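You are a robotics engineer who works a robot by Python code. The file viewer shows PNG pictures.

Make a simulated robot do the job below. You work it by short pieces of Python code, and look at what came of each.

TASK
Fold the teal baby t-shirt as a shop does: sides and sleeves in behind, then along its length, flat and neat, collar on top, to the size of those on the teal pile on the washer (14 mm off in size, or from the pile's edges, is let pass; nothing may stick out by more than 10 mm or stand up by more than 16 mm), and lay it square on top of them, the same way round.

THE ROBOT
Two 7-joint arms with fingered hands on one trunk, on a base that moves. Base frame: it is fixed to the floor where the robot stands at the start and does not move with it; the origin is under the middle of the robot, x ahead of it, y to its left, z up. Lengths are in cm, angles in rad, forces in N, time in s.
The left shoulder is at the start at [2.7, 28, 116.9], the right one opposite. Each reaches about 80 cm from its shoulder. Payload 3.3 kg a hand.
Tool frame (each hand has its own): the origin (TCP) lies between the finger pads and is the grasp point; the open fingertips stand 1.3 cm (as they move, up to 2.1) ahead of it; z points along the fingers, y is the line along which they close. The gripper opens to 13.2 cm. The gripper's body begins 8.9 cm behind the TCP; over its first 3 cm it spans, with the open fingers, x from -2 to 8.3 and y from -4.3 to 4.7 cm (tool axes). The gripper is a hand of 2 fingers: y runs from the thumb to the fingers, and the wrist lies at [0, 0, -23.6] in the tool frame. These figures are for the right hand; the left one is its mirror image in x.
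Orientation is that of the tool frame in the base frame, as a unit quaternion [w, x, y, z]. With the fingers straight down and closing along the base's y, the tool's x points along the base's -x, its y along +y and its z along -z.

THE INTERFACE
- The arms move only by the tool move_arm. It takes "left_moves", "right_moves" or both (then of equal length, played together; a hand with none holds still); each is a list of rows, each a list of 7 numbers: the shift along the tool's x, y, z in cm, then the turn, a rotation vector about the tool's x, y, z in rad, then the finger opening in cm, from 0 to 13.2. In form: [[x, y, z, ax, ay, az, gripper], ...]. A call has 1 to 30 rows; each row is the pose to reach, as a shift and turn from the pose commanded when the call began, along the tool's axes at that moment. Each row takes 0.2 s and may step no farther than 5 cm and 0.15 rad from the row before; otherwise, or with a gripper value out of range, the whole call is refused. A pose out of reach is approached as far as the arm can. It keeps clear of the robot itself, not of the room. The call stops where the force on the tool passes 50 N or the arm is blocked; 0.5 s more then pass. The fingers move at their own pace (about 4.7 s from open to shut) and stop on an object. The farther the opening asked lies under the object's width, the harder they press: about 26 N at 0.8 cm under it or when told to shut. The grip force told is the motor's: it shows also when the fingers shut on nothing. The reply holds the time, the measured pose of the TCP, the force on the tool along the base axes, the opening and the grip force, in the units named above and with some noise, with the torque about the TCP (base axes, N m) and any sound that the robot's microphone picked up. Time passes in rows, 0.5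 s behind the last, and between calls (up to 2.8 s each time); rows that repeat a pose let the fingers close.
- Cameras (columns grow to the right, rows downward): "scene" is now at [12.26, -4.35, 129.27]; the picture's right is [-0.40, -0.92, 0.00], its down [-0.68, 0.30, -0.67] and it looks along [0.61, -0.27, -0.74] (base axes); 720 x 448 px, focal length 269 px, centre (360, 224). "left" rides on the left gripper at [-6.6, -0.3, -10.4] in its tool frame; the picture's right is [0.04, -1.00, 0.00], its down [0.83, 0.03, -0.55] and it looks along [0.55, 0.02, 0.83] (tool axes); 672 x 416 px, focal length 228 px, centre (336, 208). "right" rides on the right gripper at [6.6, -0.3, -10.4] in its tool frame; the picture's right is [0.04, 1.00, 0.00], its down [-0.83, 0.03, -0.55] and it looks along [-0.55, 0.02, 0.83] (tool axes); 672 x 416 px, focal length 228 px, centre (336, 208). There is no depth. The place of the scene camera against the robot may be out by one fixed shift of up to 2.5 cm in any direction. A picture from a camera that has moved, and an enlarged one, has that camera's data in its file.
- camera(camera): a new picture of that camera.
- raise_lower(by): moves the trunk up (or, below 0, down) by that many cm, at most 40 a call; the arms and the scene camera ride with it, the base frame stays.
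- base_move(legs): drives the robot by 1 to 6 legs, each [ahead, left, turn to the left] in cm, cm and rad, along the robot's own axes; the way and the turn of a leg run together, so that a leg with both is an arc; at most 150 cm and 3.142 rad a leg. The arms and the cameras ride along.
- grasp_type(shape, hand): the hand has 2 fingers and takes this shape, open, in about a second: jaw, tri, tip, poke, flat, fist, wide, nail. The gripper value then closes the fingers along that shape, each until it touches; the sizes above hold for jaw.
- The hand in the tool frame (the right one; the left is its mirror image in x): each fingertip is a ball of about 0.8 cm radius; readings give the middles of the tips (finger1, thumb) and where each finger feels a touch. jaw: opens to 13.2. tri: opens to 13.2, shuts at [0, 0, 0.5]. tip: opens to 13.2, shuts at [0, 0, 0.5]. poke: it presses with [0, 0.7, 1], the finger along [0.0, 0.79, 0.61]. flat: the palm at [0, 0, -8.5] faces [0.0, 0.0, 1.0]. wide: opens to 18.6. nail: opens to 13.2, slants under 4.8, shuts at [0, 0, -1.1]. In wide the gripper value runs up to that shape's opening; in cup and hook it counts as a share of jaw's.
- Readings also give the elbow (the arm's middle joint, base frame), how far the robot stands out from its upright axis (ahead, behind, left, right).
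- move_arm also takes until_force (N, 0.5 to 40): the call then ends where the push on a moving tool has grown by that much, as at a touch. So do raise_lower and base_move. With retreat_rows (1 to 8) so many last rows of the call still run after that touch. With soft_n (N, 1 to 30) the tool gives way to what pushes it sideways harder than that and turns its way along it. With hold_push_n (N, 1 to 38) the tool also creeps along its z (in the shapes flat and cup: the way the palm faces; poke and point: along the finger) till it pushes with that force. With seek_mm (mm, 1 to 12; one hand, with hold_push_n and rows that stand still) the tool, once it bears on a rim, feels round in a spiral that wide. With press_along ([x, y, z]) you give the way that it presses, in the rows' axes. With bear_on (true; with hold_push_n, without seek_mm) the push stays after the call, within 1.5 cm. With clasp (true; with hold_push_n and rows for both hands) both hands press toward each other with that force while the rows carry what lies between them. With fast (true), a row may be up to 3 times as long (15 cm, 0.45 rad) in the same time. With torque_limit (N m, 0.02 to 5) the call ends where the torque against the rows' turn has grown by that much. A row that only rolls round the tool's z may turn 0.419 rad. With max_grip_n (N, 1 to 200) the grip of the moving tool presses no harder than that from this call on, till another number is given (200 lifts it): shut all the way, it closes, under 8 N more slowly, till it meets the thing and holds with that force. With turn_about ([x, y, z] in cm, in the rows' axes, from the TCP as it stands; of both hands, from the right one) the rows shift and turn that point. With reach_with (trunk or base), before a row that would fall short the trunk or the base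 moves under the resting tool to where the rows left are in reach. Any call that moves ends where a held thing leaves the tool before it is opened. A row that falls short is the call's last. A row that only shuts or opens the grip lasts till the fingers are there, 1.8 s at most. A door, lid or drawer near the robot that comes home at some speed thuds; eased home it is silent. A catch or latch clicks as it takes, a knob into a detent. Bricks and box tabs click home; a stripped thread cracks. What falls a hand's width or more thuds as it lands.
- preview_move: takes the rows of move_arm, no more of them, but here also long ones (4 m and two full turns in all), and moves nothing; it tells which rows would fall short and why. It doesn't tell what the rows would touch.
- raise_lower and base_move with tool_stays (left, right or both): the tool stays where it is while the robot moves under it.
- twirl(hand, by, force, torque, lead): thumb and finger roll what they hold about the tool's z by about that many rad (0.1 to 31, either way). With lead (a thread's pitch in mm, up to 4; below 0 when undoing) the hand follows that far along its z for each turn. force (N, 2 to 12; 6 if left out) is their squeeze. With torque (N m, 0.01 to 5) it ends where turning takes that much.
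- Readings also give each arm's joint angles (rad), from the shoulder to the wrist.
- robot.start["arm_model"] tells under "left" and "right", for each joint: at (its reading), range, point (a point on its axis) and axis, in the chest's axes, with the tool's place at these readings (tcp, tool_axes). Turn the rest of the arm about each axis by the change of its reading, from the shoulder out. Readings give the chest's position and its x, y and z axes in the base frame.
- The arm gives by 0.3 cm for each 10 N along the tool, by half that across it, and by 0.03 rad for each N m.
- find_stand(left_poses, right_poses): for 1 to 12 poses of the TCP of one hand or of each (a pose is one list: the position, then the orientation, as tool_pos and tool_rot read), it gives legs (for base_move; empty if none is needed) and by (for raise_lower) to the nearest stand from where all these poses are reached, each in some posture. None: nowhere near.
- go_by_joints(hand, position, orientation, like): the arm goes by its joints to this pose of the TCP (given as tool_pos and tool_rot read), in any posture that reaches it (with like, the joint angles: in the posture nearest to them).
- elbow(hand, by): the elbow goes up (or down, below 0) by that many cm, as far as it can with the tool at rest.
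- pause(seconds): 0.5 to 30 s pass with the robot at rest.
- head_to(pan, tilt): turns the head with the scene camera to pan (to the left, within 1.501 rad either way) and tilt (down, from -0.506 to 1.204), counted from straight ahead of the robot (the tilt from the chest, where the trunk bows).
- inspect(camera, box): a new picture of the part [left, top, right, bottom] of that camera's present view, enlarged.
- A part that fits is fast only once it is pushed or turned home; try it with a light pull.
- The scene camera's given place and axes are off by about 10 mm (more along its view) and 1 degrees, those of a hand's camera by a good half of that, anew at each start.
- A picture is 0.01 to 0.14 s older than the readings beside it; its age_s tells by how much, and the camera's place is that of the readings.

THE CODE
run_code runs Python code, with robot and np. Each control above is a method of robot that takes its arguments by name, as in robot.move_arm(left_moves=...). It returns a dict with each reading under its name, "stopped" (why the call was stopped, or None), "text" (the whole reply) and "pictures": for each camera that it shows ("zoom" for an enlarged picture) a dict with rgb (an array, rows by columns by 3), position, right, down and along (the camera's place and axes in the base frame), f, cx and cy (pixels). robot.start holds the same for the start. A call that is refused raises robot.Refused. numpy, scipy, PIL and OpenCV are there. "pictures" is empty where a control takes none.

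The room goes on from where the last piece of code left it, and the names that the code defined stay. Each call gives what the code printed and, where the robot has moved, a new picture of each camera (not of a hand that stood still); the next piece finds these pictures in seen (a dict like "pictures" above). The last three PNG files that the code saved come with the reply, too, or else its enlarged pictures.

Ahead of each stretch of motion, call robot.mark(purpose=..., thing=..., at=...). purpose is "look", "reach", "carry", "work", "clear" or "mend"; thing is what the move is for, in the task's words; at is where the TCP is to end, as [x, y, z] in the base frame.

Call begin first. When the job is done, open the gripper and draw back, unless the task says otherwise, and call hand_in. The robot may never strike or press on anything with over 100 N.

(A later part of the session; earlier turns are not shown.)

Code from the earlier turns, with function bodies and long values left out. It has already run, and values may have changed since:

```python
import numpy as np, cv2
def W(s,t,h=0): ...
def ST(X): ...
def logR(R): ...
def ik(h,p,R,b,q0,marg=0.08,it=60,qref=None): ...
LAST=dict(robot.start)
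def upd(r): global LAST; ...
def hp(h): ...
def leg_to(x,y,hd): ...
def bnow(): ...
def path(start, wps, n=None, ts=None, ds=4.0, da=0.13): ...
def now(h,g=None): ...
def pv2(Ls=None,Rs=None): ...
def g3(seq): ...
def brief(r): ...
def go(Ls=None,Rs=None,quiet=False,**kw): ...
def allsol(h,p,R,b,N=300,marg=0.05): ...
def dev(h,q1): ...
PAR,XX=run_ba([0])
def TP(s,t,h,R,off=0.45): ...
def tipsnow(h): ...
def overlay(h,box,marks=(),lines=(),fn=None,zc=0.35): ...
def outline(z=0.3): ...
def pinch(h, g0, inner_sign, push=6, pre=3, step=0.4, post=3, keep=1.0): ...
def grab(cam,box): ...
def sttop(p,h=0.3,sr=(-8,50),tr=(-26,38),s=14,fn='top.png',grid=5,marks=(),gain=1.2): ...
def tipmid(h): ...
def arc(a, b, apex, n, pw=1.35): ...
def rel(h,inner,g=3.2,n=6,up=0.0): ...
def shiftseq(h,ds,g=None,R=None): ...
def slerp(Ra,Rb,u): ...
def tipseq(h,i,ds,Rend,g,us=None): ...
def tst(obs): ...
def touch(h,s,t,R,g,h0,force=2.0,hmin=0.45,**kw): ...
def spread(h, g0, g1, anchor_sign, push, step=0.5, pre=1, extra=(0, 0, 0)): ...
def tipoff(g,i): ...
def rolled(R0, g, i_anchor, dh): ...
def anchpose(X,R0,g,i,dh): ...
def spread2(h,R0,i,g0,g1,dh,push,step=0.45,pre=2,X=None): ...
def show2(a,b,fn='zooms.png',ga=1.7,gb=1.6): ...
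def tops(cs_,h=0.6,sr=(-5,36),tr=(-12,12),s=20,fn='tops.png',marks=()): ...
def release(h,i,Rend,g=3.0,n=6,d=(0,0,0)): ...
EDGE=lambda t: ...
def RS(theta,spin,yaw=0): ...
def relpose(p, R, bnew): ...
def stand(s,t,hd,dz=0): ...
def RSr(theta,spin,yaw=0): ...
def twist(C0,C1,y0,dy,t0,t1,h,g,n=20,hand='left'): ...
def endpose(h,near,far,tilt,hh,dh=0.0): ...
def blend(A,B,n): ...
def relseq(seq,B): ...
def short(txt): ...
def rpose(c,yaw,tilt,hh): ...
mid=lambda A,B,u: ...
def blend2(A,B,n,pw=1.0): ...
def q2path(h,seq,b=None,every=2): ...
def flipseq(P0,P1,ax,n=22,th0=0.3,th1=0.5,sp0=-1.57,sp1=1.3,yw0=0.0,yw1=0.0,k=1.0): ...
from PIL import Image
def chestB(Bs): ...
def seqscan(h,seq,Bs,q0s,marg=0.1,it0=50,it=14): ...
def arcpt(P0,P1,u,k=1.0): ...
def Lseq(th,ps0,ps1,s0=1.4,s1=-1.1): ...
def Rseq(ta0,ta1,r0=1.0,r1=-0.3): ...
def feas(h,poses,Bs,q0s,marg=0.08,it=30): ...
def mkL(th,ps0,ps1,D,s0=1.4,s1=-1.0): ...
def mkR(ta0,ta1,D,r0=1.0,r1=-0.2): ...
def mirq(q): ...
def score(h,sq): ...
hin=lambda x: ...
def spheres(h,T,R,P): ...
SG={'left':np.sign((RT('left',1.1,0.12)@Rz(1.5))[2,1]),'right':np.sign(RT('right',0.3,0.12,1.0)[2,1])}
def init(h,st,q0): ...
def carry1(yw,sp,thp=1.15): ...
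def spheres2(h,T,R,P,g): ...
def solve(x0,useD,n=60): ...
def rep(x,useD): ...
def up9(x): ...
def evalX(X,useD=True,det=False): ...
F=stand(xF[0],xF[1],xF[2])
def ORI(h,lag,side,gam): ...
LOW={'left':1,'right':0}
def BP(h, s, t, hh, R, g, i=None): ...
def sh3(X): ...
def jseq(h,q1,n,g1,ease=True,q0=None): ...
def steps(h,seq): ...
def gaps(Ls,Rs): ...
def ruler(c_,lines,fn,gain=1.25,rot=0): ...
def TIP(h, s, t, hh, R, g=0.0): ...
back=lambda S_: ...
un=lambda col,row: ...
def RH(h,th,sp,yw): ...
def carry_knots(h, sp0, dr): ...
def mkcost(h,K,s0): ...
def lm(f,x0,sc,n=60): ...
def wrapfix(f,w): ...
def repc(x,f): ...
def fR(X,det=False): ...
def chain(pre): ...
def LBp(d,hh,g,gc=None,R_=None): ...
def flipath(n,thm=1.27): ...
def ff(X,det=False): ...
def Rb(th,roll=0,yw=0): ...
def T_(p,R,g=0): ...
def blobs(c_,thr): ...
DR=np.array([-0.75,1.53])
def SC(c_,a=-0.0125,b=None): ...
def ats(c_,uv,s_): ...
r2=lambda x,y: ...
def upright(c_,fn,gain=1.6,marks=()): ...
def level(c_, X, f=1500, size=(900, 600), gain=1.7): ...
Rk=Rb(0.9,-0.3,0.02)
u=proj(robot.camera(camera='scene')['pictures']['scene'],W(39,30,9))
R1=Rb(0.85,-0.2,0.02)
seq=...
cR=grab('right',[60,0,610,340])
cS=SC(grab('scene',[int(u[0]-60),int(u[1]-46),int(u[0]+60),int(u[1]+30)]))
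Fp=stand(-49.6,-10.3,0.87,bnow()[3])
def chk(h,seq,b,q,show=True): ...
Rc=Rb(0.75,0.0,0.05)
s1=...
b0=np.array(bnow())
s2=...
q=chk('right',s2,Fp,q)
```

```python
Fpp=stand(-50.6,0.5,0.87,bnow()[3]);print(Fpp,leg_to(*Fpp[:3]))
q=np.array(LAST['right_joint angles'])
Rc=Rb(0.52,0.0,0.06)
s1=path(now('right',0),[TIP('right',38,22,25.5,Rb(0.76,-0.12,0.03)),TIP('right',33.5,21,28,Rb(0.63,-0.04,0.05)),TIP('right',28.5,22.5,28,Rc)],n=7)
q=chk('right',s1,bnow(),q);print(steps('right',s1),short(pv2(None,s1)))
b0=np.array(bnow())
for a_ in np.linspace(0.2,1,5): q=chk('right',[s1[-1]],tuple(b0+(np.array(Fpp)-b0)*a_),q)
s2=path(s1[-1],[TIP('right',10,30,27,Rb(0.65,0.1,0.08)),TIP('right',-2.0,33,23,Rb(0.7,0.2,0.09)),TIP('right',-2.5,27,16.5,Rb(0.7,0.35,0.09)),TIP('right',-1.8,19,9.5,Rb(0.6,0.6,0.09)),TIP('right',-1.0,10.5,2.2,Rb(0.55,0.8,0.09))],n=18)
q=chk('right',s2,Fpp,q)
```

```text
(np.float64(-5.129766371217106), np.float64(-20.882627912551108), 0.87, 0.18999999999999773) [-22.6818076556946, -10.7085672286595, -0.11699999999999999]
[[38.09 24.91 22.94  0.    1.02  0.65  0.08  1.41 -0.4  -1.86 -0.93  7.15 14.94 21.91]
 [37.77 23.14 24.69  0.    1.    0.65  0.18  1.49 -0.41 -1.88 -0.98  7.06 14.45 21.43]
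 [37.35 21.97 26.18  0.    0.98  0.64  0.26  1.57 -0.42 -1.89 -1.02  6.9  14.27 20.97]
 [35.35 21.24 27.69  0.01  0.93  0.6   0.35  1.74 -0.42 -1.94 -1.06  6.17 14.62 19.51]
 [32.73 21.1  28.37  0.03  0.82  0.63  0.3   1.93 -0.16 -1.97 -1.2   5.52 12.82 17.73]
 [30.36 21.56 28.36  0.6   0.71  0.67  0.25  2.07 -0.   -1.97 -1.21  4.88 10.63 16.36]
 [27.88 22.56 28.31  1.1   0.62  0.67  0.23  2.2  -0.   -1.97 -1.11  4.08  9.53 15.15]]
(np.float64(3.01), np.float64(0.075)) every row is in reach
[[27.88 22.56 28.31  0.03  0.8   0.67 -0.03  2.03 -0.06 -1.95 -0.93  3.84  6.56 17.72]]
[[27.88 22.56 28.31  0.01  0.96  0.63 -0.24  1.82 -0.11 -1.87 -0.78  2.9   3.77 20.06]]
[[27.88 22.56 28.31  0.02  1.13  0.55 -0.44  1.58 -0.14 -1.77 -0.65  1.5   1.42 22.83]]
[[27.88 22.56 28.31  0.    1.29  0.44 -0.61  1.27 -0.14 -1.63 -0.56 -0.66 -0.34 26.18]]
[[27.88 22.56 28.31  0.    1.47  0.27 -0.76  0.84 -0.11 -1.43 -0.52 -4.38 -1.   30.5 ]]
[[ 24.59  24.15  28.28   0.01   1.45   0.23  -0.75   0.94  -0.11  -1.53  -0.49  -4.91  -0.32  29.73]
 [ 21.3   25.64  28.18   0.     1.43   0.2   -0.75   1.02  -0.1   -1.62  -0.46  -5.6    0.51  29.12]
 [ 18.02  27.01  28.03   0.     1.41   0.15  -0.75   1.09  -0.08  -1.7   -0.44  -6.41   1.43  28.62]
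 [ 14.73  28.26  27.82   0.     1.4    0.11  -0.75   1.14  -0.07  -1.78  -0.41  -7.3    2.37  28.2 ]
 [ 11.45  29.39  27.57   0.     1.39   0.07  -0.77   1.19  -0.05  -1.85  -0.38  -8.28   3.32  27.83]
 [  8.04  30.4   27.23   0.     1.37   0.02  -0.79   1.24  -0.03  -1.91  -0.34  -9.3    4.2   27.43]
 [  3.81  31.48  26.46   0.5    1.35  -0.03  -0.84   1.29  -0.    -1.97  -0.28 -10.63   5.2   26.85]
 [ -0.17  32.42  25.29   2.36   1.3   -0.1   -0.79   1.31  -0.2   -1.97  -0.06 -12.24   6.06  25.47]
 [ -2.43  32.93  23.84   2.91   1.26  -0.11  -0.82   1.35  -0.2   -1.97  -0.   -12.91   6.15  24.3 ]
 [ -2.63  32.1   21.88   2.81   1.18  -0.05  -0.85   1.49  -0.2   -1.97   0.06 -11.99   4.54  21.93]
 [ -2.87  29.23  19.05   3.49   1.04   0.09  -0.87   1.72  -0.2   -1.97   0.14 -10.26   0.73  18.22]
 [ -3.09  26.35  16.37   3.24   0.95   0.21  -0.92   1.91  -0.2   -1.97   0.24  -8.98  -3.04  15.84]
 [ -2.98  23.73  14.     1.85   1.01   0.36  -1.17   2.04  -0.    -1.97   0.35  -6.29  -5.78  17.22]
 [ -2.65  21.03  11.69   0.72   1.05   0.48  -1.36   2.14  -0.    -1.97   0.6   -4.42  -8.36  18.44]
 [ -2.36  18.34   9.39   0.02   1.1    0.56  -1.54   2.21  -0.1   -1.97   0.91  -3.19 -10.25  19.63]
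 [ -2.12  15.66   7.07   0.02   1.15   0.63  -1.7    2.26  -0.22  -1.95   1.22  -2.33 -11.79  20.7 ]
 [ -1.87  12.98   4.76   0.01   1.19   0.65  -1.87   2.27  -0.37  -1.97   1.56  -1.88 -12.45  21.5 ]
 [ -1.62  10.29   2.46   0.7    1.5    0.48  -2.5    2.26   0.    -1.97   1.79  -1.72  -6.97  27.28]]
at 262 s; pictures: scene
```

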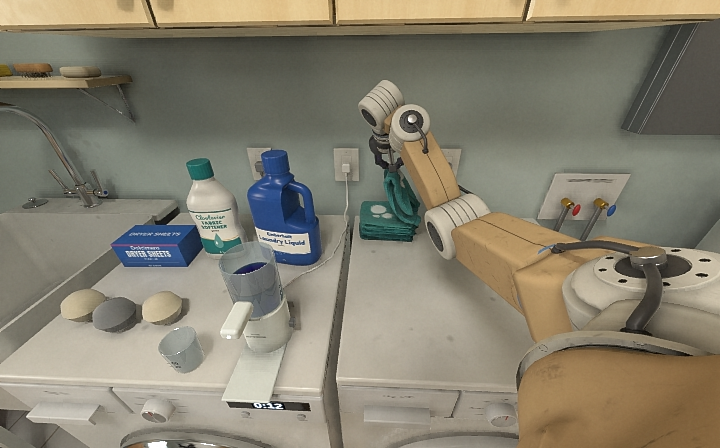

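```python
def layseq(start,p):
    return path(start,[TIP('right',10,29,27,Rb(p,0.15,0.08)),TIP('right',-2.0,32,23,Rb(p,0.3,0.09)),TIP('right',-2.5,26.5,16.5,Rb(p,0.45,0.09)),TIP('right',-1.8,19,9.5,Rb(p,0.65,0.09)),TIP('right',-1.0,10.5,2.2,Rb(p,0.8,0.09))],n=18)
def chk2(h,seq,b,q):
    E=[];Q=[]
    for p,R,g in seq:
        q,e,P=ik(h,p,R,b,q,marg=0.08);E.append(e);Q.append(q)
    return np.array(E),np.array(Q)
q0_=np.array([1.47,0.27,-0.76,0.84,-0.11,-1.43,-0.52])
for bs,bt,hd in [(-50.5,-4,0.87),(-50.5,-7,0.87),(-54,-2,0.87),(-54,-5,0.87),(-57,0,0.87),(-52,-5,1.0),(-55,-2,1.0)]:
    B=stand(bs,bt,hd,0.19)
    for p in (0.45,0.55,0.65):
        E,Q=chk2('right',layseq(s1[-1],p),B,q0_)
        print(bs,bt,hd,p,'emax %.1f'%E.max(),E.argmax(),'q2min %.2f q6min %.2f q4 %.2f..%.2f'%(Q[:,1].min(),Q[:,5].min(),Q[:,3].min(),Q[:,3].max()),Q[-1].round(2))
    Rl=ORI('left',2.8,0.33,1.72);Qs,Es=allsol('left',W(-9.5,28.5,0.3),Rl,B,N=100);print('   left sols',len(Qs),Qs[0].round(2) if len(Qs) else '')
```

```text
-50.5 -4 0.87 0.45 emax 2.9 12 q2min -0.14 q6min -1.93 q4 0.59..2.06 [ 1.39  0.44 -2.29  2.06  0.   -1.93  1.62]
-50.5 -4 0.87 0.55 emax 1.5 11 q2min -0.14 q6min -1.93 q4 0.56..2.13 [ 1.42  0.46 -2.31  2.13  0.   -1.93  1.63]
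-50.5 -4 0.87 0.65 emax 0.7 11 q2min -0.15 q6min -1.93 q4 0.53..2.20 [ 1.32  0.61 -2.07  2.2  -0.35 -1.82  1.74]
   left sols 62 [ 0.41 -0.23 -0.62  0.65  0.05  0.84  2.9 ]
-50.5 -7 0.87 0.45 emax 1.6 17 q2min -0.27 q6min -1.93 q4 0.30..1.96 [ 1.34  0.38 -2.19  1.96  0.   -1.93  1.55]
-50.5 -7 0.87 0.55 emax 1.7 0 q2min -0.26 q6min -1.92 q4 0.30..2.03 [ 1.49  0.3  -2.47  2.03  0.43 -1.9   1.39]
-50.5 -7 0.87 0.65 emax 2.0 0 q2min -0.26 q6min -1.89 q4 0.30..2.11 [ 1.52  0.41 -2.42  2.11  0.31 -1.78  1.43]
   left sols 54 [ 0.48 -0.21 -0.59  0.56  0.03  0.88  2.94]
-54 -2 0.87 0.45 emax 1.0 11 q2min -0.02 q6min -1.93 q4 0.46..2.08 [ 1.45  0.48 -2.38  2.08  0.   -1.93  1.7 ]
-54 -2 0.87 0.55 emax 0.0 11 q2min -0.03 q6min -1.93 q4 0.40..2.15 [ 1.47  0.57 -2.33  2.15 -0.16 -1.84  1.78]
-54 -2 0.87 0.65 emax 0.0 14 q2min -0.05 q6min -1.91 q4 0.33..2.21 [ 1.5   0.65 -2.28  2.21 -0.34 -1.71  1.88]
   left sols 0 
-54 -5 0.87 0.45 emax 2.7 0 q2min -0.14 q6min -1.92 q4 0.30..1.98 [ 1.48  0.35 -2.49  1.98  0.34 -1.91  1.48]
-54 -5 0.87 0.55 emax 2.9 0 q2min -0.13 q6min -1.87 q4 0.30..2.06 [ 1.53  0.43 -2.49  2.06  0.27 -1.8   1.51]
-54 -5 0.87 0.65 emax 3.0 0 q2min -0.14 q6min -1.85 q4 0.30..2.13 [ 1.59  0.51 -2.48  2.13  0.18 -1.67  1.56]
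   left sols 0 
-57 0 0.87 0.45 emax 0.2 0 q2min 0.09 q6min -1.92 q4 0.30..2.09 [ 1.52  0.53 -2.49  2.09 -0.03 -1.86  1.8 ]
-57 0 0.87 0.55 emax 0.4 0 q2min 0.08 q6min -1.89 q4 0.30..2.15 [ 1.59  0.6  -2.49  2.15 -0.19 -1.75  1.91]
-57 0 0.87 0.65 emax 0.6 0 q2min 0.05 q6min -1.89 q4 0.30..2.20 [ 1.66  0.64 -2.49  2.2  -0.41 -1.62  2.1 ]
   left sols 0 
-52 -5 1.0 0.45 emax 4.7 12 q2min 0.03 q6min -1.93 q4 0.86..2.14 [ 1.52  0.56 -2.49  2.14  0.19 -1.93  1.62]
-52 -5 1.0 0.55 emax 3.5 11 q2min 0.03 q6min -1.93 q4 0.84..2.20 [ 1.45  0.6  -2.36  2.2   0.   -1.93  1.7 ]
-52 -5 1.0 0.65 emax 2.7 10 q2min 0.01 q6min -1.93 q4 0.82..2.26 [ 1.22  0.78 -1.94  2.26 -0.49 -1.88  1.82]
   left sols 0 
-55 -2 1.0 0.45 emax 3.9 11 q2min 0.20 q6min -1.93 q4 0.90..2.18 [ 1.5   0.64 -2.49  2.18  0.   -1.93  1.79]
-55 -2 1.0 0.55 emax 3.1 8 q2min 0.18 q6min -1.93 q4 0.88..2.24 [ 1.28  0.81 -2.09  2.24 -0.49 -1.93  1.93]
-55 -2 1.0 0.65 emax 3.1 8 q2min 0.15 q6min -1.93 q4 0.86..2.30 [ 1.19  0.91 -1.87  2.29 -0.79 -1.81  2.05]
   left sols 0
at 262 s; pictures: none, as the robot has not moved
```

```python
s1=path(now('right',0),[TIP('right',38,22,25.5,Rb(0.76,-0.12,0.03)),TIP('right',33.5,20.5,28,Rb(0.63,-0.04,0.05)),TIP('right',28.5,20.5,28,Rb(0.52,0.02,0.06))],n=7)
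print(short(pv2(None,s1)))
robot.mark(purpose='mend',thing='teal baby t-shirt',at=[float(x) for x in s1[-1][0]])
r=go(None,s1);print(tipmid('right'))
cS=SC(grab('scene',[int(u[0]-60),int(u[1]-80),int(u[0]+120),int(u[1]+40)]));Image.fromarray(cS['rgb']).save('b.png')
```

```text
every row is in reach
t=265.5 stopped=None
L st=[-30.87  82.  ] h=7.51 F=[0.7, 3.1, -2.4] w=2.47 g=0.0 q=[-0.04, 0.24, -0.14, 2.01, -0.0, -0.41, 2.75] tips=[[-0.02, 1.98, 0.53], [-0.01, -2.15, 0.46]]
R st=[27.89 20.58] h=28.24 F=[0.1, -0.3, -0.4] w=0.00 g=19.6 q=[0.63, 0.65, 0.32, 2.24, 0.0, -2.01, -1.2] tips=[[-0.03, 0.71, 0.74], [-0.05, -0.9, 0.64]]
right joints allow a turn about the tool's z of: [4.189, -1.745]
stops so far: 1
[28.51336284 20.53113526 27.93484631]
at 266 s; pictures: scene, right, b.png
```

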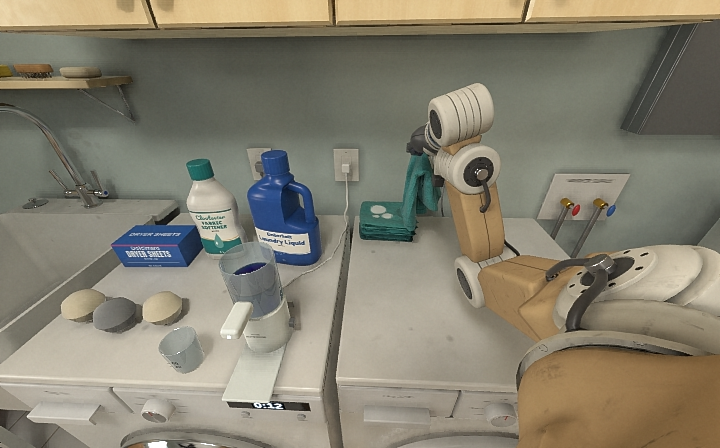

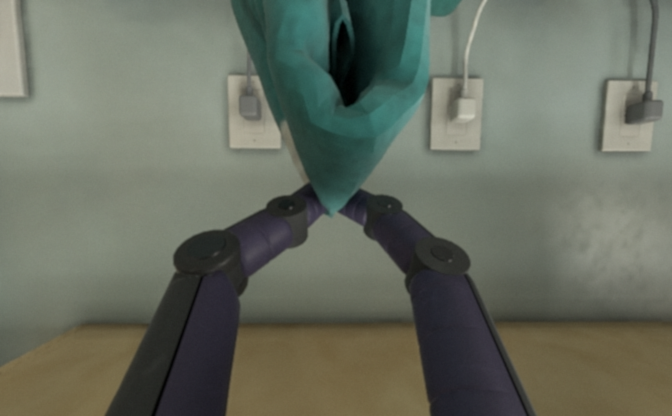

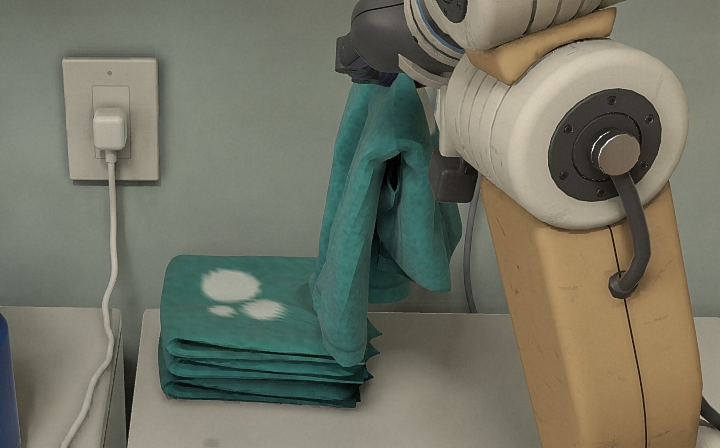

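```python
Fpp=stand(-51.2,-3,0.87,bnow()[3]);leg=leg_to(*Fpp[:3]);print(leg)
robot.mark(purpose='mend',thing='teal baby t-shirt',at=[float(x) for x in hp('right')[0]])
r=upd(robot.base_move(legs=[leg],tool_stays='right'));brief(r);print(bnow(),ST(np.array([*bnow()[:2],0])),tipmid('right'))
```

```text
[-25.69684992096023, -12.588438194238918, -0.11699999999999999]
t=271.9 stopped=None
L st=[-31.91  52.7 ] h=7.47 F=[1.1, 2.8, -2.9] w=2.47 g=0.0 q=[-0.04, 0.24, -0.14, 2.01, -0.0, -0.41, 2.75] tips=[[-0.02, 1.98, 0.53], [-0.01, -2.15, 0.46]]
R st=[27.93 21.1 ] h=28.38 F=[-0.1, -0.1, 0.0] w=0.00 g=20.1 q=[1.52, 0.22, -0.78, 0.73, -0.09, -1.36, -0.5] tips=[[-0.03, 0.71, 0.74], [-0.05, -0.9, 0.64]]
stops so far: 1
(-5.03, -23.92, 0.879, 0.25) [-50.75845967  -2.53487612] [28.55687832 21.05233481 28.07306432]
at 272 s; pictures: scene, right, left
```

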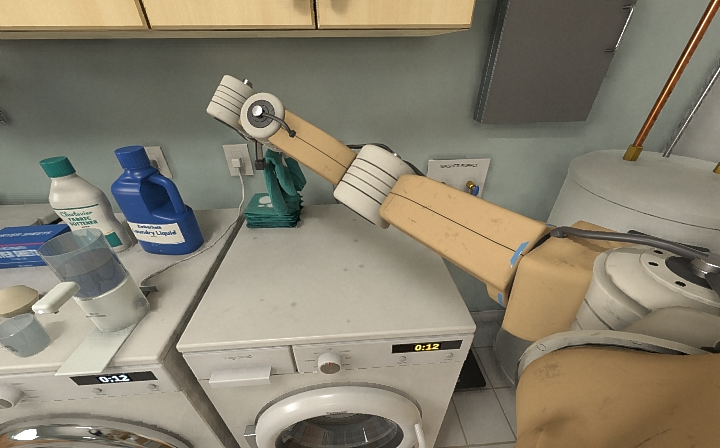

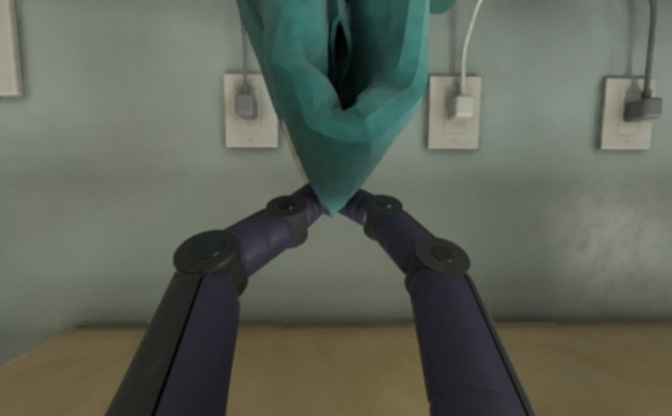

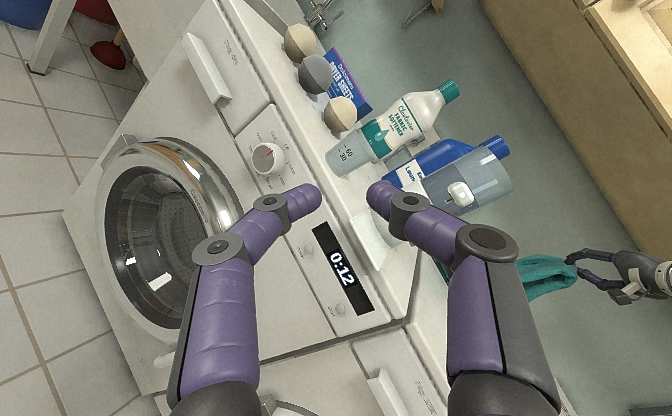

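```python
cS=SC(grab('scene',[160,180,500,392]))
EDl=[[EDGE(t_),t_] for t_ in (-24,34)]
sttop(cS,h=0,sr=(-12,36),tr=(-30,42),s=14,fn='a.png',marks=[np.array(EDl),XX['spot2'][:2] if len(XX['spot2'])==2 else ST(XX['spot2']),[27.31,30.02]])
print(XX)
cL=grab('left',[470,220,620,330]);Image.fromarray(np.rot90(np.clip(cL['rgb']*1.2,0,255).astype('u1'),1)).save('b.png')
c2=SC(grab('scene',[230,130,350,230]));Image.fromarray(c2['rgb']).save('c.png')
```

```text
{'hemL': array([44.2811891 , -3.74016446, 85.43548692]), 'hemR': array([ 46.56986866, -30.56551274,  85.43548692]), 'slR_out': array([ 73.32526216, -36.50084678,  85.43548692]), 'slR_in': array([ 65.79189566, -32.58147413,  85.43548692]), 'pitR': array([ 66.89417282, -28.88373051,  85.43548692]), 'neckR': array([ 81.17557231, -18.64444417,  85.43548692]), 'neckL': array([80.51702859, -9.51535321, 85.43548692]), 'slL_out': array([69.56126092,  6.68527511, 85.43548692]), 'slL_in': array([62.67258489,  1.56316653, 85.43548692]), 'spot1': array([ 82.14520346, -14.00113036,  85.13548692]), 'spot2': array([ 42.25005935, -16.10585969,  85.13548692]), 'spot3': array([46.66843971,  4.09113599, 85.13548692]), 'pitL': array([64.54850694, -1.97558407, 85.43548692]), 'spot4': array([69.99606353, 15.14493805, 85.13548692]), 'pawmid': array([80.79287256, 12.7444034 , 90.74289885]), 'pawsmall': array([79.89054582, 15.93292313, 90.84164414]), 'pawbig': array([84.53769025, 16.12107755, 90.51679472]), 'neckN': array([79.85139405,  3.18173061, 89.84170017]), 'neckF': array([88.43997689,  4.33243658, 90.39955337]), 'shN': array([75.96844264,  5.02611903, 90.30431857]), 'shF': array([90.68677647,  6.70341446, 90.56900497]), 'neckN2': array([80.33121407,  3.15809671, 87.83547042]), 'neckN3': array([79.8939418 ,  3.47821574, 85.76171607]), 'hemN3':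 array([76.05493172,  4.71410141, 85.09333938]), 'foldN': array([75.0324403 , 19.40123462, 90.51100756]), 'foldF': array([88.63985544, 21.03996337, 90.83715568]), 'foldN3': array([75.00469388, 19.79717156, 86.31694097])}
at 274 s; pictures: a.png, b.png, c.png
```

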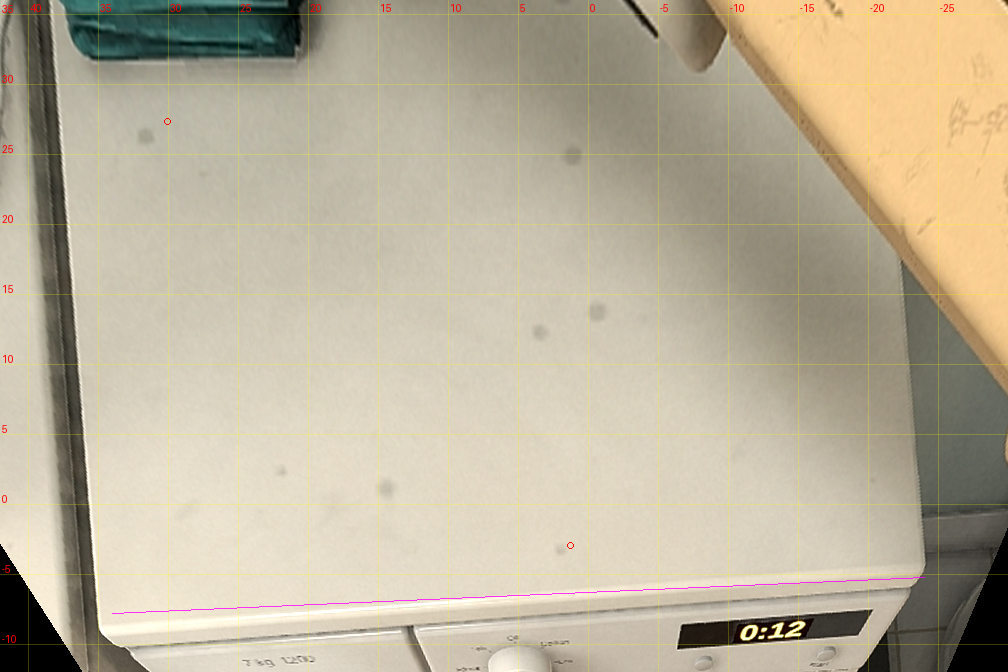

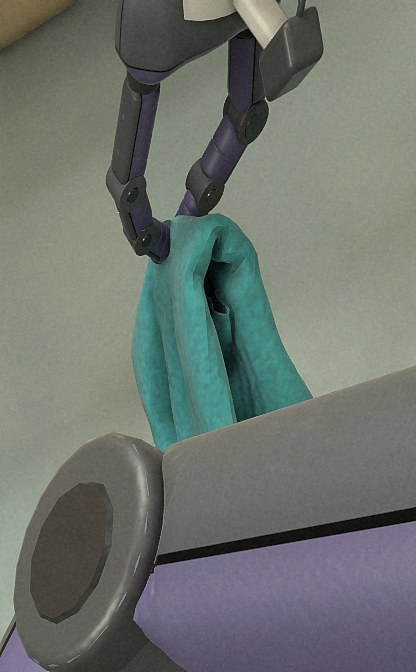

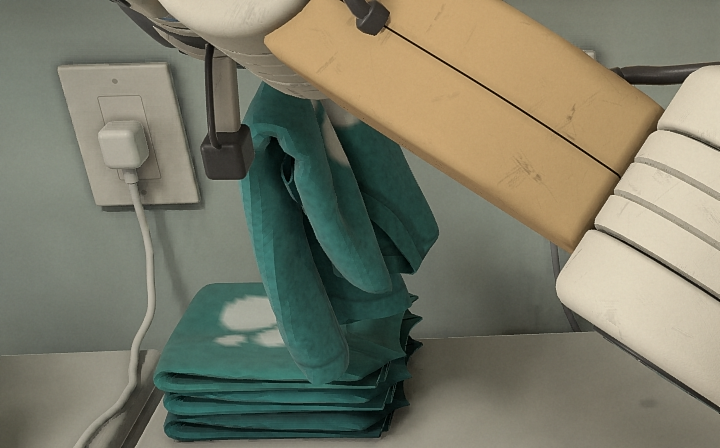

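```python
p_=0.68
s2=path(now('right',0),[TIP('right',18,26.5,27.5,Rb(0.58,0.1,0.08)),TIP('right',5,31.5,26,Rb(0.65,0.22,0.09)),TIP('right',-3.8,32.5,24.3,Rb(p_,0.3,0.1))],n=13)
s3=path(s2[-1],[TIP('right',-4.0,31.8,22,Rb(p_,0.34,0.1)),TIP('right',-3.7,28.5,19,Rb(p_,0.42,0.1)),TIP('right',-3.3,24.5,15.2,Rb(p_,0.52,0.1)),TIP('right',-2.75,19,11.3,Rb(p_,0.65,0.1)),TIP('right',-2.15,13,7,Rb(p_,0.76,0.1)),TIP('right',-1.7,8.5,3.6,Rb(p_,0.85,0.1))],n=16)
print(steps('right',s2),short(pv2(None,s2+s3)))
q=chk('right',(s2+s3)[::2],bnow(),np.array(LAST['right_joint angles']))
```

```text
(np.float64(2.73), np.float64(0.026)) every row is in reach
[[ 25.59  22.43  28.31   0.     1.48   0.21  -0.77   0.83  -0.08  -1.44  -0.48  -5.43  -2.36  30.64]
 [ 20.84  24.91  28.07   0.02   1.45   0.16  -0.77   0.95  -0.06  -1.57  -0.43  -6.43  -1.22  29.67]
 [ 16.    27.14  27.74   0.01   1.42   0.1   -0.79   1.04  -0.03  -1.67  -0.39  -7.68   0.05  28.89]
 [ 11.08  29.43  27.26   0.01   1.41   0.03  -0.82   1.1    0.    -1.75  -0.32  -9.25   1.49  28.36]
 [  6.06  31.16  26.62   0.01   1.39  -0.03  -0.87   1.16   0.04  -1.83  -0.26 -10.82   2.7   27.74]
 [  0.89  31.89  25.8    0.01   1.35  -0.08  -0.93   1.27   0.08  -1.92  -0.18 -12.02   3.38  26.76]
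 [ -4.37  32.42  24.7    0.92   1.31  -0.14  -0.95   1.34  -0.    -1.97  -0.01 -13.72   4.24  25.66]
 [ -4.53  30.71  21.21   0.93   1.21  -0.03  -1.02   1.53  -0.    -1.97   0.11 -11.86   1.82  22.45]
 [ -4.19  27.51  18.56   1.22   1.12   0.12  -1.08   1.76  -0.    -1.97   0.22  -9.45  -1.85  19.78]
 [ -3.89  24.58  15.77   0.45   1.06   0.25  -1.16   1.93  -0.    -1.97   0.37  -7.6   -5.3   18.31]
 [ -3.57  21.33  13.38   0.01   1.04   0.4   -1.26   2.09  -0.01  -1.95   0.55  -5.64  -9.02  17.98]
 [ -3.24  17.99  11.08   0.02   1.05   0.54  -1.4    2.21  -0.07  -1.9    0.8   -3.77 -12.77  18.75]
 [ -2.91  14.7    8.74   0.03   1.1    0.66  -1.56   2.3   -0.2   -1.86   1.11  -2.34 -15.67  20.31]
 [ -2.59  11.44   6.34   0.     1.18   0.74  -1.75   2.35  -0.42  -1.85   1.52  -1.41 -17.24  22.05]
 [ -2.27   8.22   3.89   0.     1.23   0.75  -1.95   2.35  -0.67  -1.89   1.97  -1.08 -17.45  22.94]]
at 274 s; pictures: scene
```

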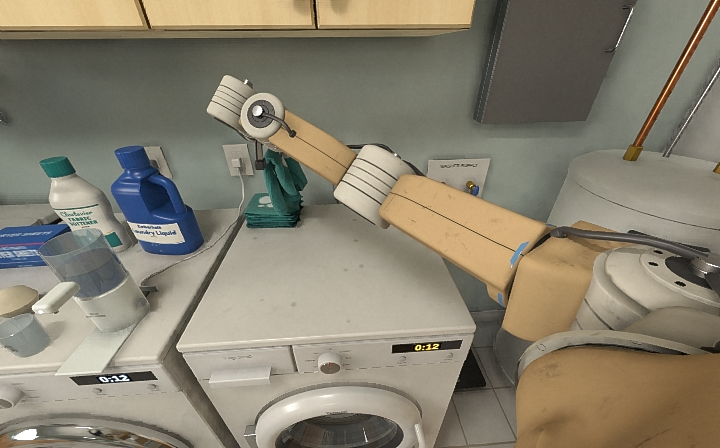

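```python
robot.mark(purpose='mend',thing='teal baby t-shirt',at=[float(x) for x in s2[-1][0]])
r=go(None,s2);print(tipmid('right'))
cL=grab('left',[440,230,672,416]);Image.fromarray(np.rot90(np.clip(cL['rgb']*1.2,0,255).astype('u1'),1)).save('b.png')
c2=SC(grab('scene',[60,180,340,380]));Image.fromarray(c2['rgb']).save('c.png')
```

```text
t=277.9 stopped=None
L st=[-31.98  52.74] h=7.45 F=[0.9, 2.6, -3.0] w=2.47 g=0.0 q=[-0.04, 0.24, -0.14, 2.01, -0.0, -0.41, 2.75] tips=[[-0.02, 1.98, 0.53], [-0.01, -2.15, 0.46]]
R st=[-4.27 32.26] h=24.64 F=[-0.1, -0.1, 0.1] w=0.00 g=19.6 q=[1.33, -0.13, -0.99, 1.36, 0.1, -2.0, -0.08] tips=[[0.05, 0.84, 0.65], [-0.05, -0.9, 0.64]]
right joints allow a turn about the tool's z of: [3.316, -3.316]
stops so far: 1
[-3.7645171  32.40484883 24.25892323]
at 278 s; pictures: scene, right, b.png, c.png
```

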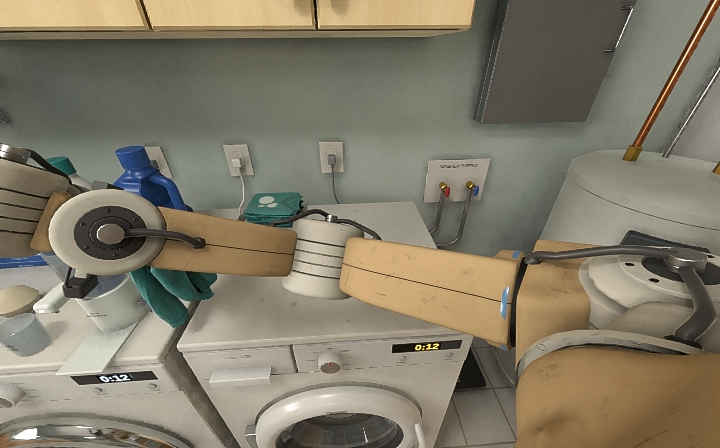

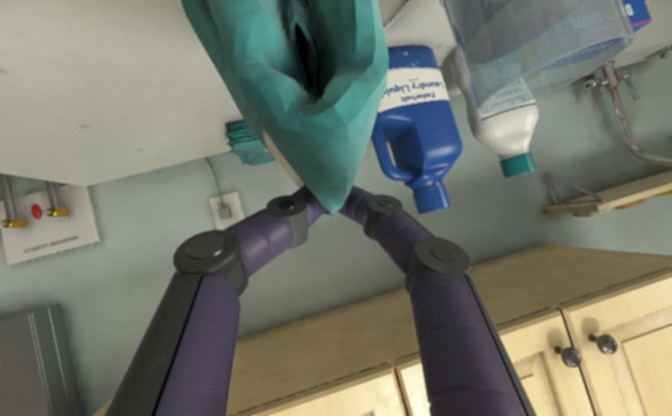

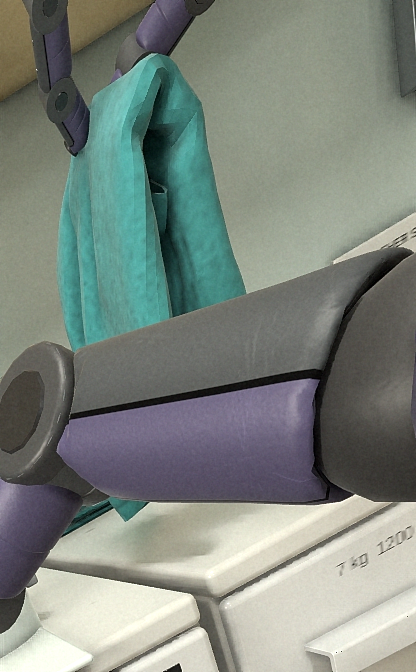

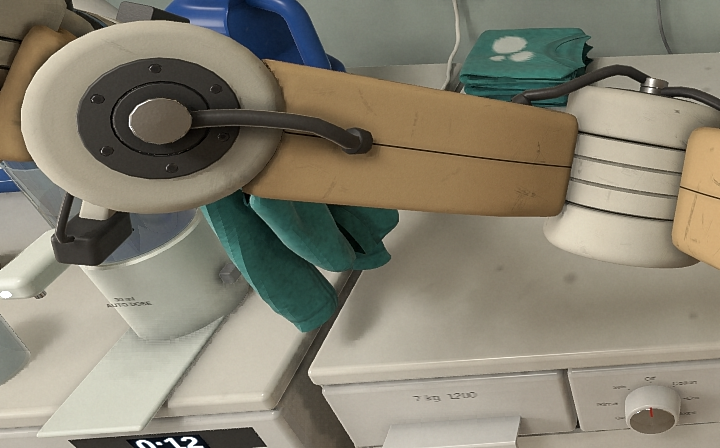

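```python
print(cL['rgb'].shape)
print(tst([(c2,305,331),(cL,671-520,125)]))
for s_ in (-10,-7,-4,0,3): print(s_,ats(c2,(305,331),s_).round(1),ats(cL,(151,125),s_).round(1), ats(c2,(345,272),s_).round(1))
c3=SC(grab('scene',[130,260,230,340]));Image.fromarray(np.clip(c3['rgb']*1.5,0,255).astype('u1')).save('c.png')
c4=grab('left',[400,230,520,330]);Image.fromarray(np.rot90(np.clip(c4['rgb']*1.2,0,255).astype('u1'),1)).save('b.png')
```

```text
(416, 672, 3)
(array([-5.98, 36.78,  3.56]), array([1.83, 1.83]))
-10 [-10.   31.8   6.9] [-10.   39.5   5.8] [-10.   26.3  13.7]
-7 [-7.  35.2  2.8] [-7.  38.4  5.2] [-7.  29.1 10.2]
-4 [-4.  38.6 -1.4] [-4.  37.4  4.6] [-4.  32.   6.8]
0 [-0.  43.2 -6.9] [-0.  36.   3.9] [-0.  35.7  2.2]
3 [  3.   46.6 -11. ] [ 3.  35.   3.4] [ 3.  38.6 -1.3]
at 280 s; pictures: c.png, b.png
```

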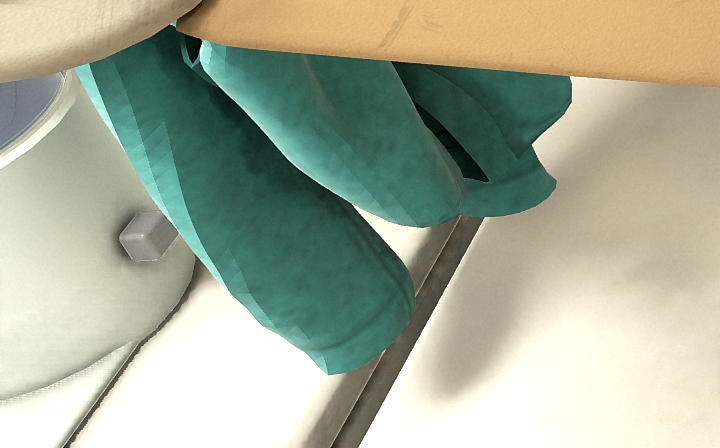

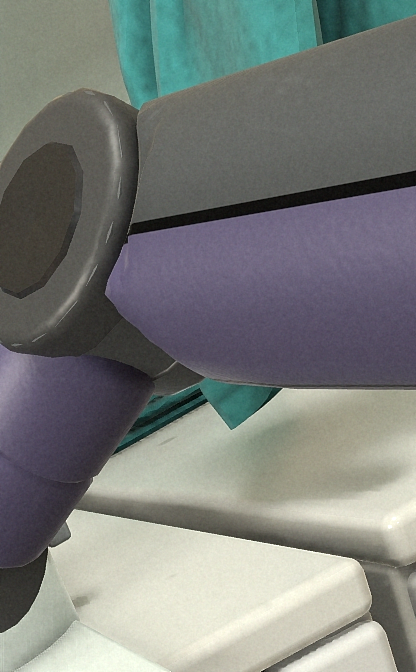

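```python
s3=path(now('right',0),[TIP('right',-4.0,31.4,21.7,Rb(p_,0.34,0.1)),TIP('right',-3.7,28.3,18.7,Rb(p_,0.42,0.1)),TIP('right',-3.3,24.5,15.0,Rb(p_,0.52,0.1)),TIP('right',-2.75,19,11.0,Rb(p_,0.65,0.1))],n=10)
print(short(pv2(None,s3)))
robot.mark(purpose='mend',thing='teal baby t-shirt',at=[float(x) for x in s3[-1][0]])
r=go(None,s3);print(tipmid('right'))
cL=grab('left',[400,230,620,416]);Image.fromarray(np.rot90(np.clip(cL['rgb']*1.2,0,255).astype('u1'),1)).save('b.png')
c2=SC(grab('scene',[150,250,330,370]));Image.fromarray(np.clip(c2['rgb']*1.3,0,255).astype('u1')).save('c.png')
```

```text
every row is in reach
t=283.2 stopped=None
L st=[-31.93  52.69] h=7.48 F=[0.9, 2.9, -3.0] w=2.47 g=0.0 q=[-0.04, 0.24, -0.14, 2.01, -0.0, -0.41, 2.75] tips=[[-0.02, 1.98, 0.53], [-0.01, -2.15, 0.46]]
R st=[-3.25 18.72] h=11.29 F=[-0.3, 0.2, 0.3] w=0.00 g=19.9 q=[1.15, 0.52, -1.52, 2.17, 0.14, -1.91, 0.68] tips=[[0.05, 0.84, 0.65], [-0.05, -0.9, 0.64]]
right joints allow a turn about the tool's z of: [2.443, -3.84]
stops so far: 1
[-2.75007635 18.97977415 10.97971526]
at 283 s; pictures: scene, right, b.png, c.png
```

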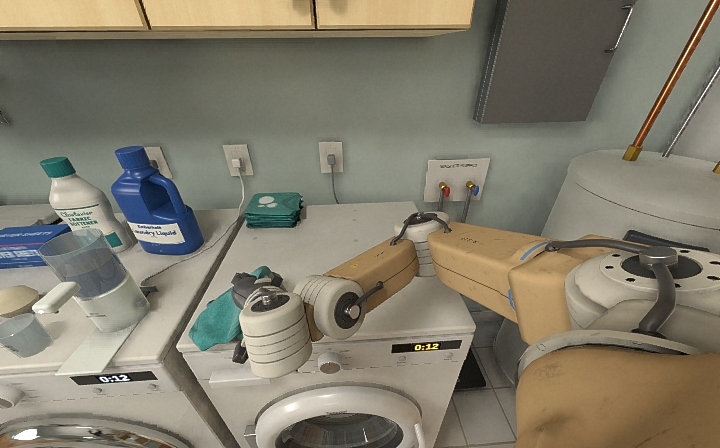

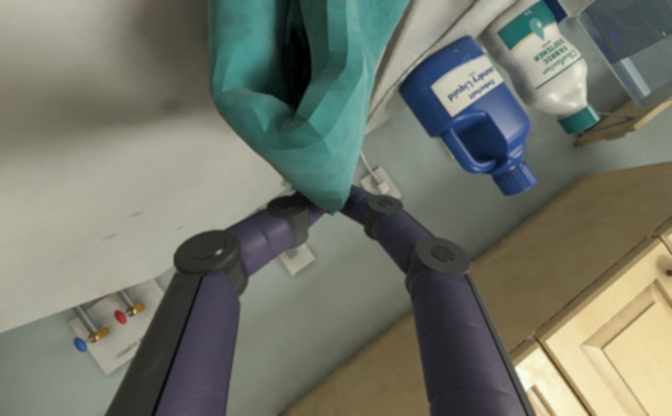

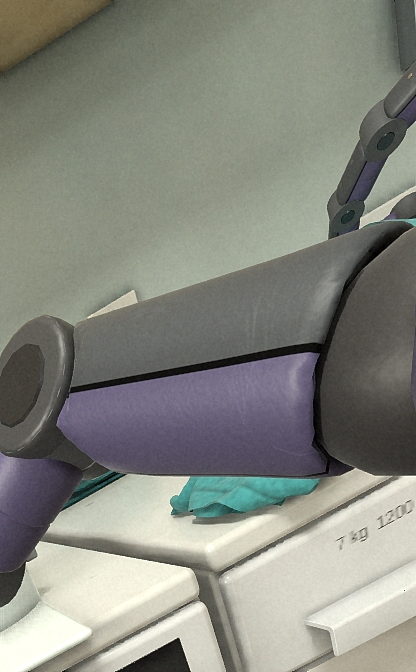

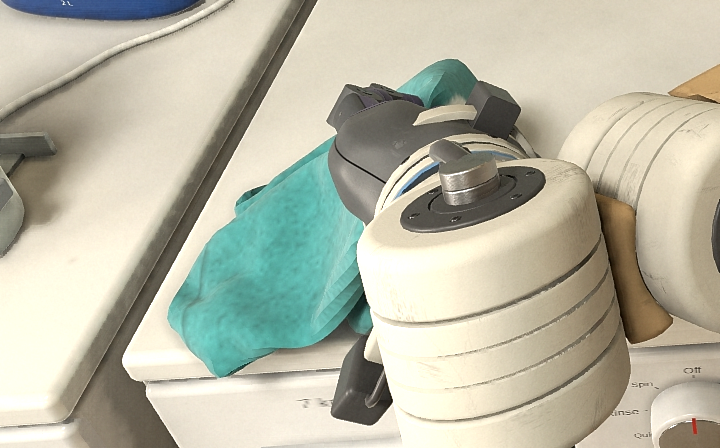

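```python
s4=path(now('right',0),[TIP('right',-2.3,13,7,Rb(p_,0.76,0.1)),TIP('right',-1.95,8.5,3.9,Rb(p_,0.85,0.1)),TIP('right',-1.85,7.3,3.0,Rb(p_,0.87,0.1))],n=9)
print(short(pv2(None,s4)))
robot.mark(purpose='mend',thing='teal baby t-shirt',at=[float(x) for x in s4[-1][0]])
r=go(None,s4);print(tipmid('right'))
cL=grab('left',[400,260,560,416]);Image.fromarray(np.rot90(np.clip(cL['rgb']*1.2,0,255).astype('u1'),1)).save('b.png')
c2=SC(grab('scene',[180,260,340,370]));Image.fromarray(np.clip(c2['rgb']*1.3,0,255).astype('u1')).save('c.png')
EDG=lambda t:-6.55-0.06*t
sttop(c2,h=0.8,sr=(-14,14),tr=(0,38),s=24,fn='a.png',grid=2,marks=[np.array([[EDG(0),0],[EDG(35),35]])])
```

```text
every row is in reach
t=285.3 stopped=None
L st=[-31.9   52.66] h=7.50 F=[1.0, 2.8, -2.8] w=2.47 g=0.1 q=[-0.04, 0.24, -0.14, 2.01, -0.0, -0.42, 2.75] tips=[[-0.02, 1.98, 0.53], [-0.01, -2.15, 0.46]]
R st=[-2.37  6.94] h=3.31 F=[-0.2, 0.5, 0.5] w=0.00 g=19.9 q=[1.39, 0.7, -2.19, 2.37, -0.55, -1.91, 2.05] tips=[[0.05, 0.84, 0.65], [0.03, -0.81, 0.49]]
right joints allow a turn about the tool's z of: [0.873, -5.061]
stops so far: 1
[-1.9560906   7.27732597  3.10254565]
at 286 s; pictures: scene, right, b.png, c.png, a.png
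```

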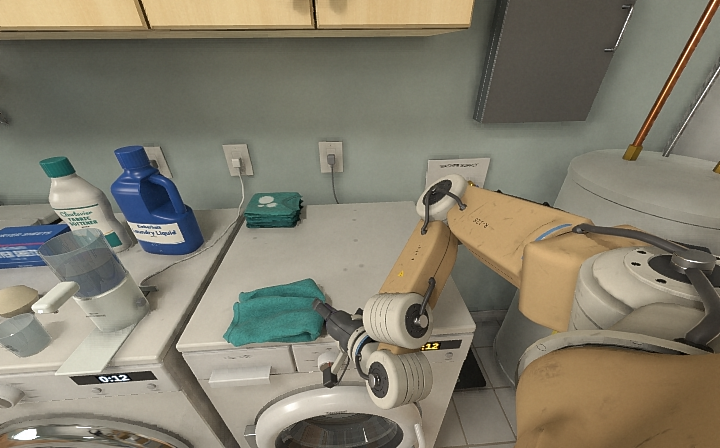

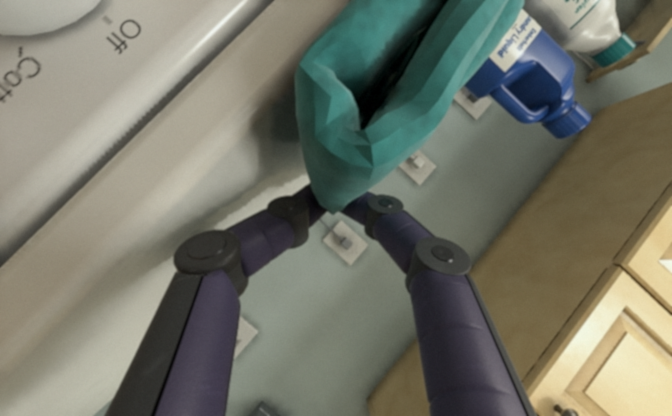

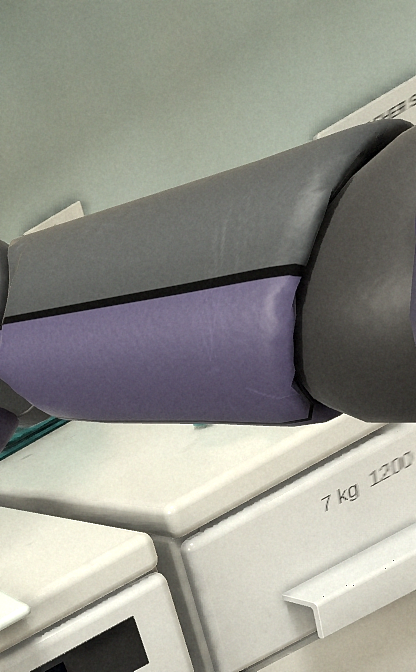

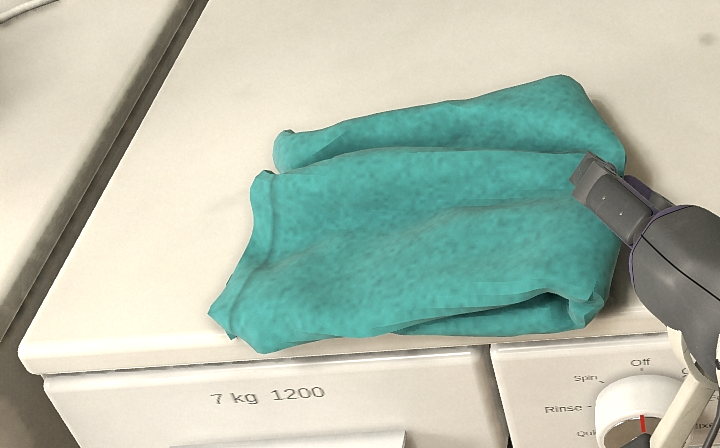

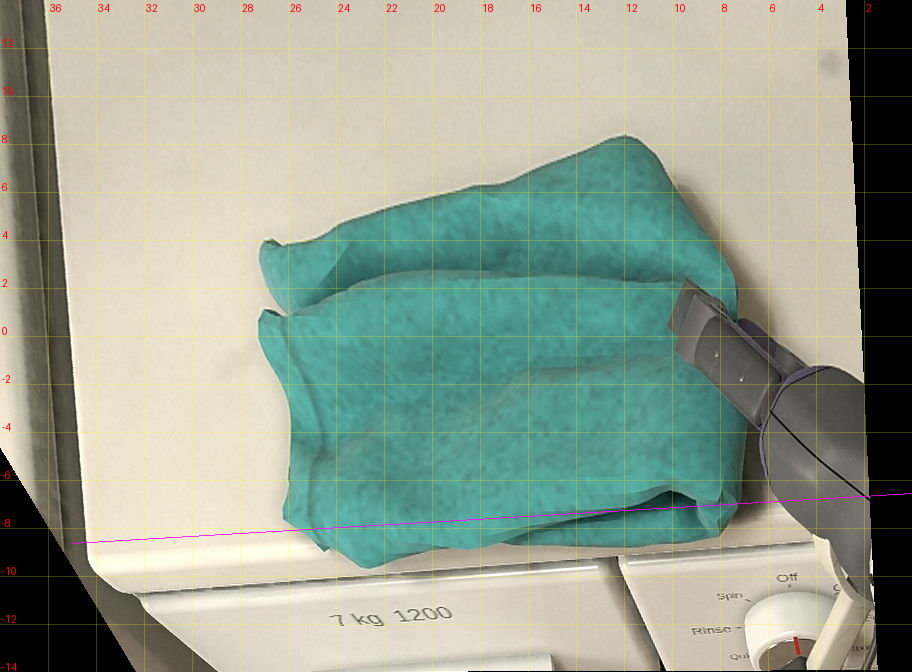

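```python
c3=SC(grab('scene',[212,305,282,355]));Image.fromarray(np.clip(c3['rgb']*1.3,0,255).astype('u1')).save('a.png')
c4=SC(grab('scene',[225,270,335,330]));Image.fromarray(np.clip(c4['rgb']*1.3,0,255).astype('u1')).save('b.png')
cR=grab('right',[270,0,560,200]);L=level(cR,W(-7,14,1.5),f=420,size=(900,500));Image.fromarray(np.clip(L['rgb']*1.5,0,255).astype('u1')).save('c.png');print(sh3(cR['position']))
```

```text
[-13.82   5.3    3.22]
at 286 s; pictures: a.png, b.png, c.png
```

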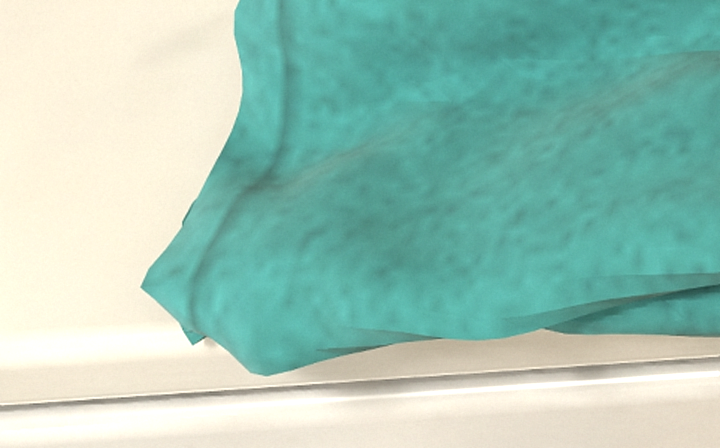

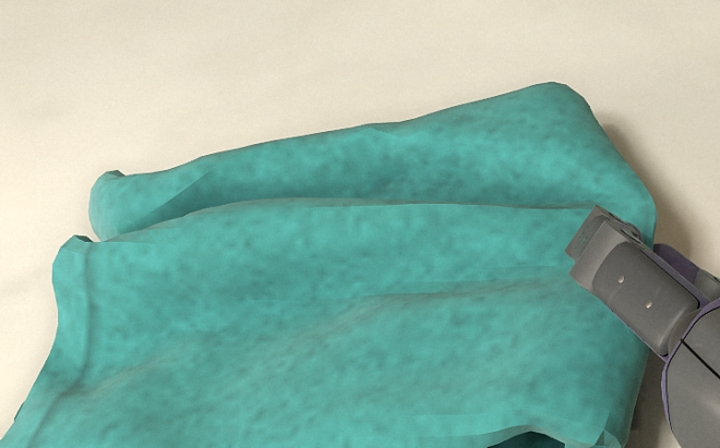

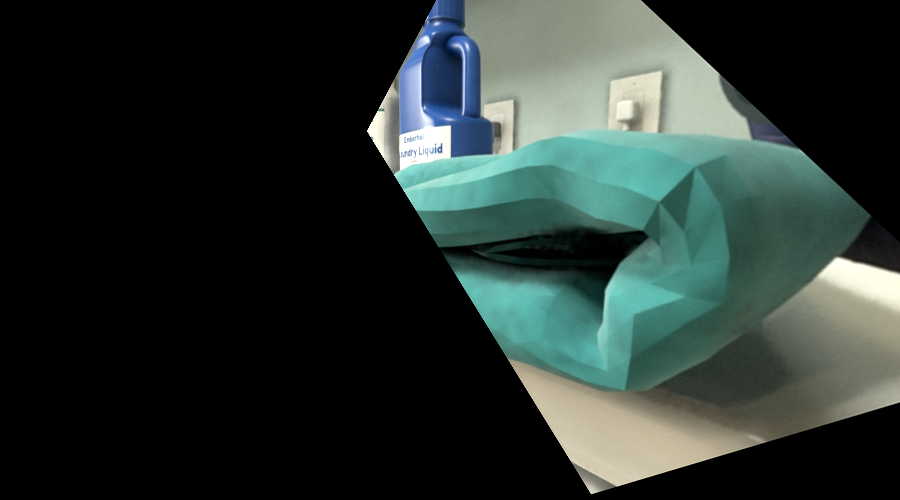

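```python
Rl=ORI('left',2.9,0.3,1.72);print(np.linalg.norm(logR(Rl@hp('left')[1].T)),Rl.round(2),LOW,SG)
sL=path(now('left'),[T_((-24,40,7.5),slerp(hp('left')[1],Rl,0.6),2.9),T_((-17.5,30,5.5),Rl,3.2)],n=8)
sL2=path(sL[-1],[T_((-14,25,1.8),Rl,3.2),T_((-8.5,23.5,0.6),Rl,3.2)],n=6)
print(steps('left',sL),short(pv2(sL+sL2,None)))
q=chk('left',(sL+sL2)[1::2],bnow(),np.array(LAST['left_joint angles']))
```

```text
0.750776688037494 [[ 0.34  0.24  0.91]
 [-0.92  0.29  0.27]
 [-0.2  -0.93  0.32]] {'left': 1, 'right': 0} {'left': np.float64(1.0), 'right': np.float64(-1.0)}
(np.float64(3.4), np.float64(0.102)) [('left', '12, 13, 14', " meet the robot's body")]
[[-28.58  46.78   7.49   0.01  -0.09   0.18  -0.22   1.99  -0.05  -0.24   2.81 -72.36  21.91   3.18]
 [-25.15  41.03   7.45   0.01  -0.09   0.11  -0.3    1.9   -0.09  -0.04   2.85 -71.08  20.32   2.95]
 [-21.59  35.4    6.89   0.01  -0.07   0.03  -0.39   1.74  -0.12   0.15   2.85 -68.8   18.96   2.83]
 [-17.92  29.91   5.36   0.02   0.    -0.06  -0.47   1.48  -0.15   0.4    2.85 -65.37  18.31   3.03]
 [-16.16  26.34   2.77   0.01   0.02  -0.14  -0.52   1.31  -0.12   0.52   2.77 -63.36  16.89   3.42]
 [-13.27  24.42   1.24   0.01   0.1   -0.23  -0.54   1.08  -0.09   0.62   2.73 -59.87  16.68   4.31]
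 [ -8.92  23.41   0.46   0.02   0.28  -0.36  -0.53   0.72  -0.04   0.77   2.73 -54.03  17.52   6.82]]
at 286 s; pictures: scene
```

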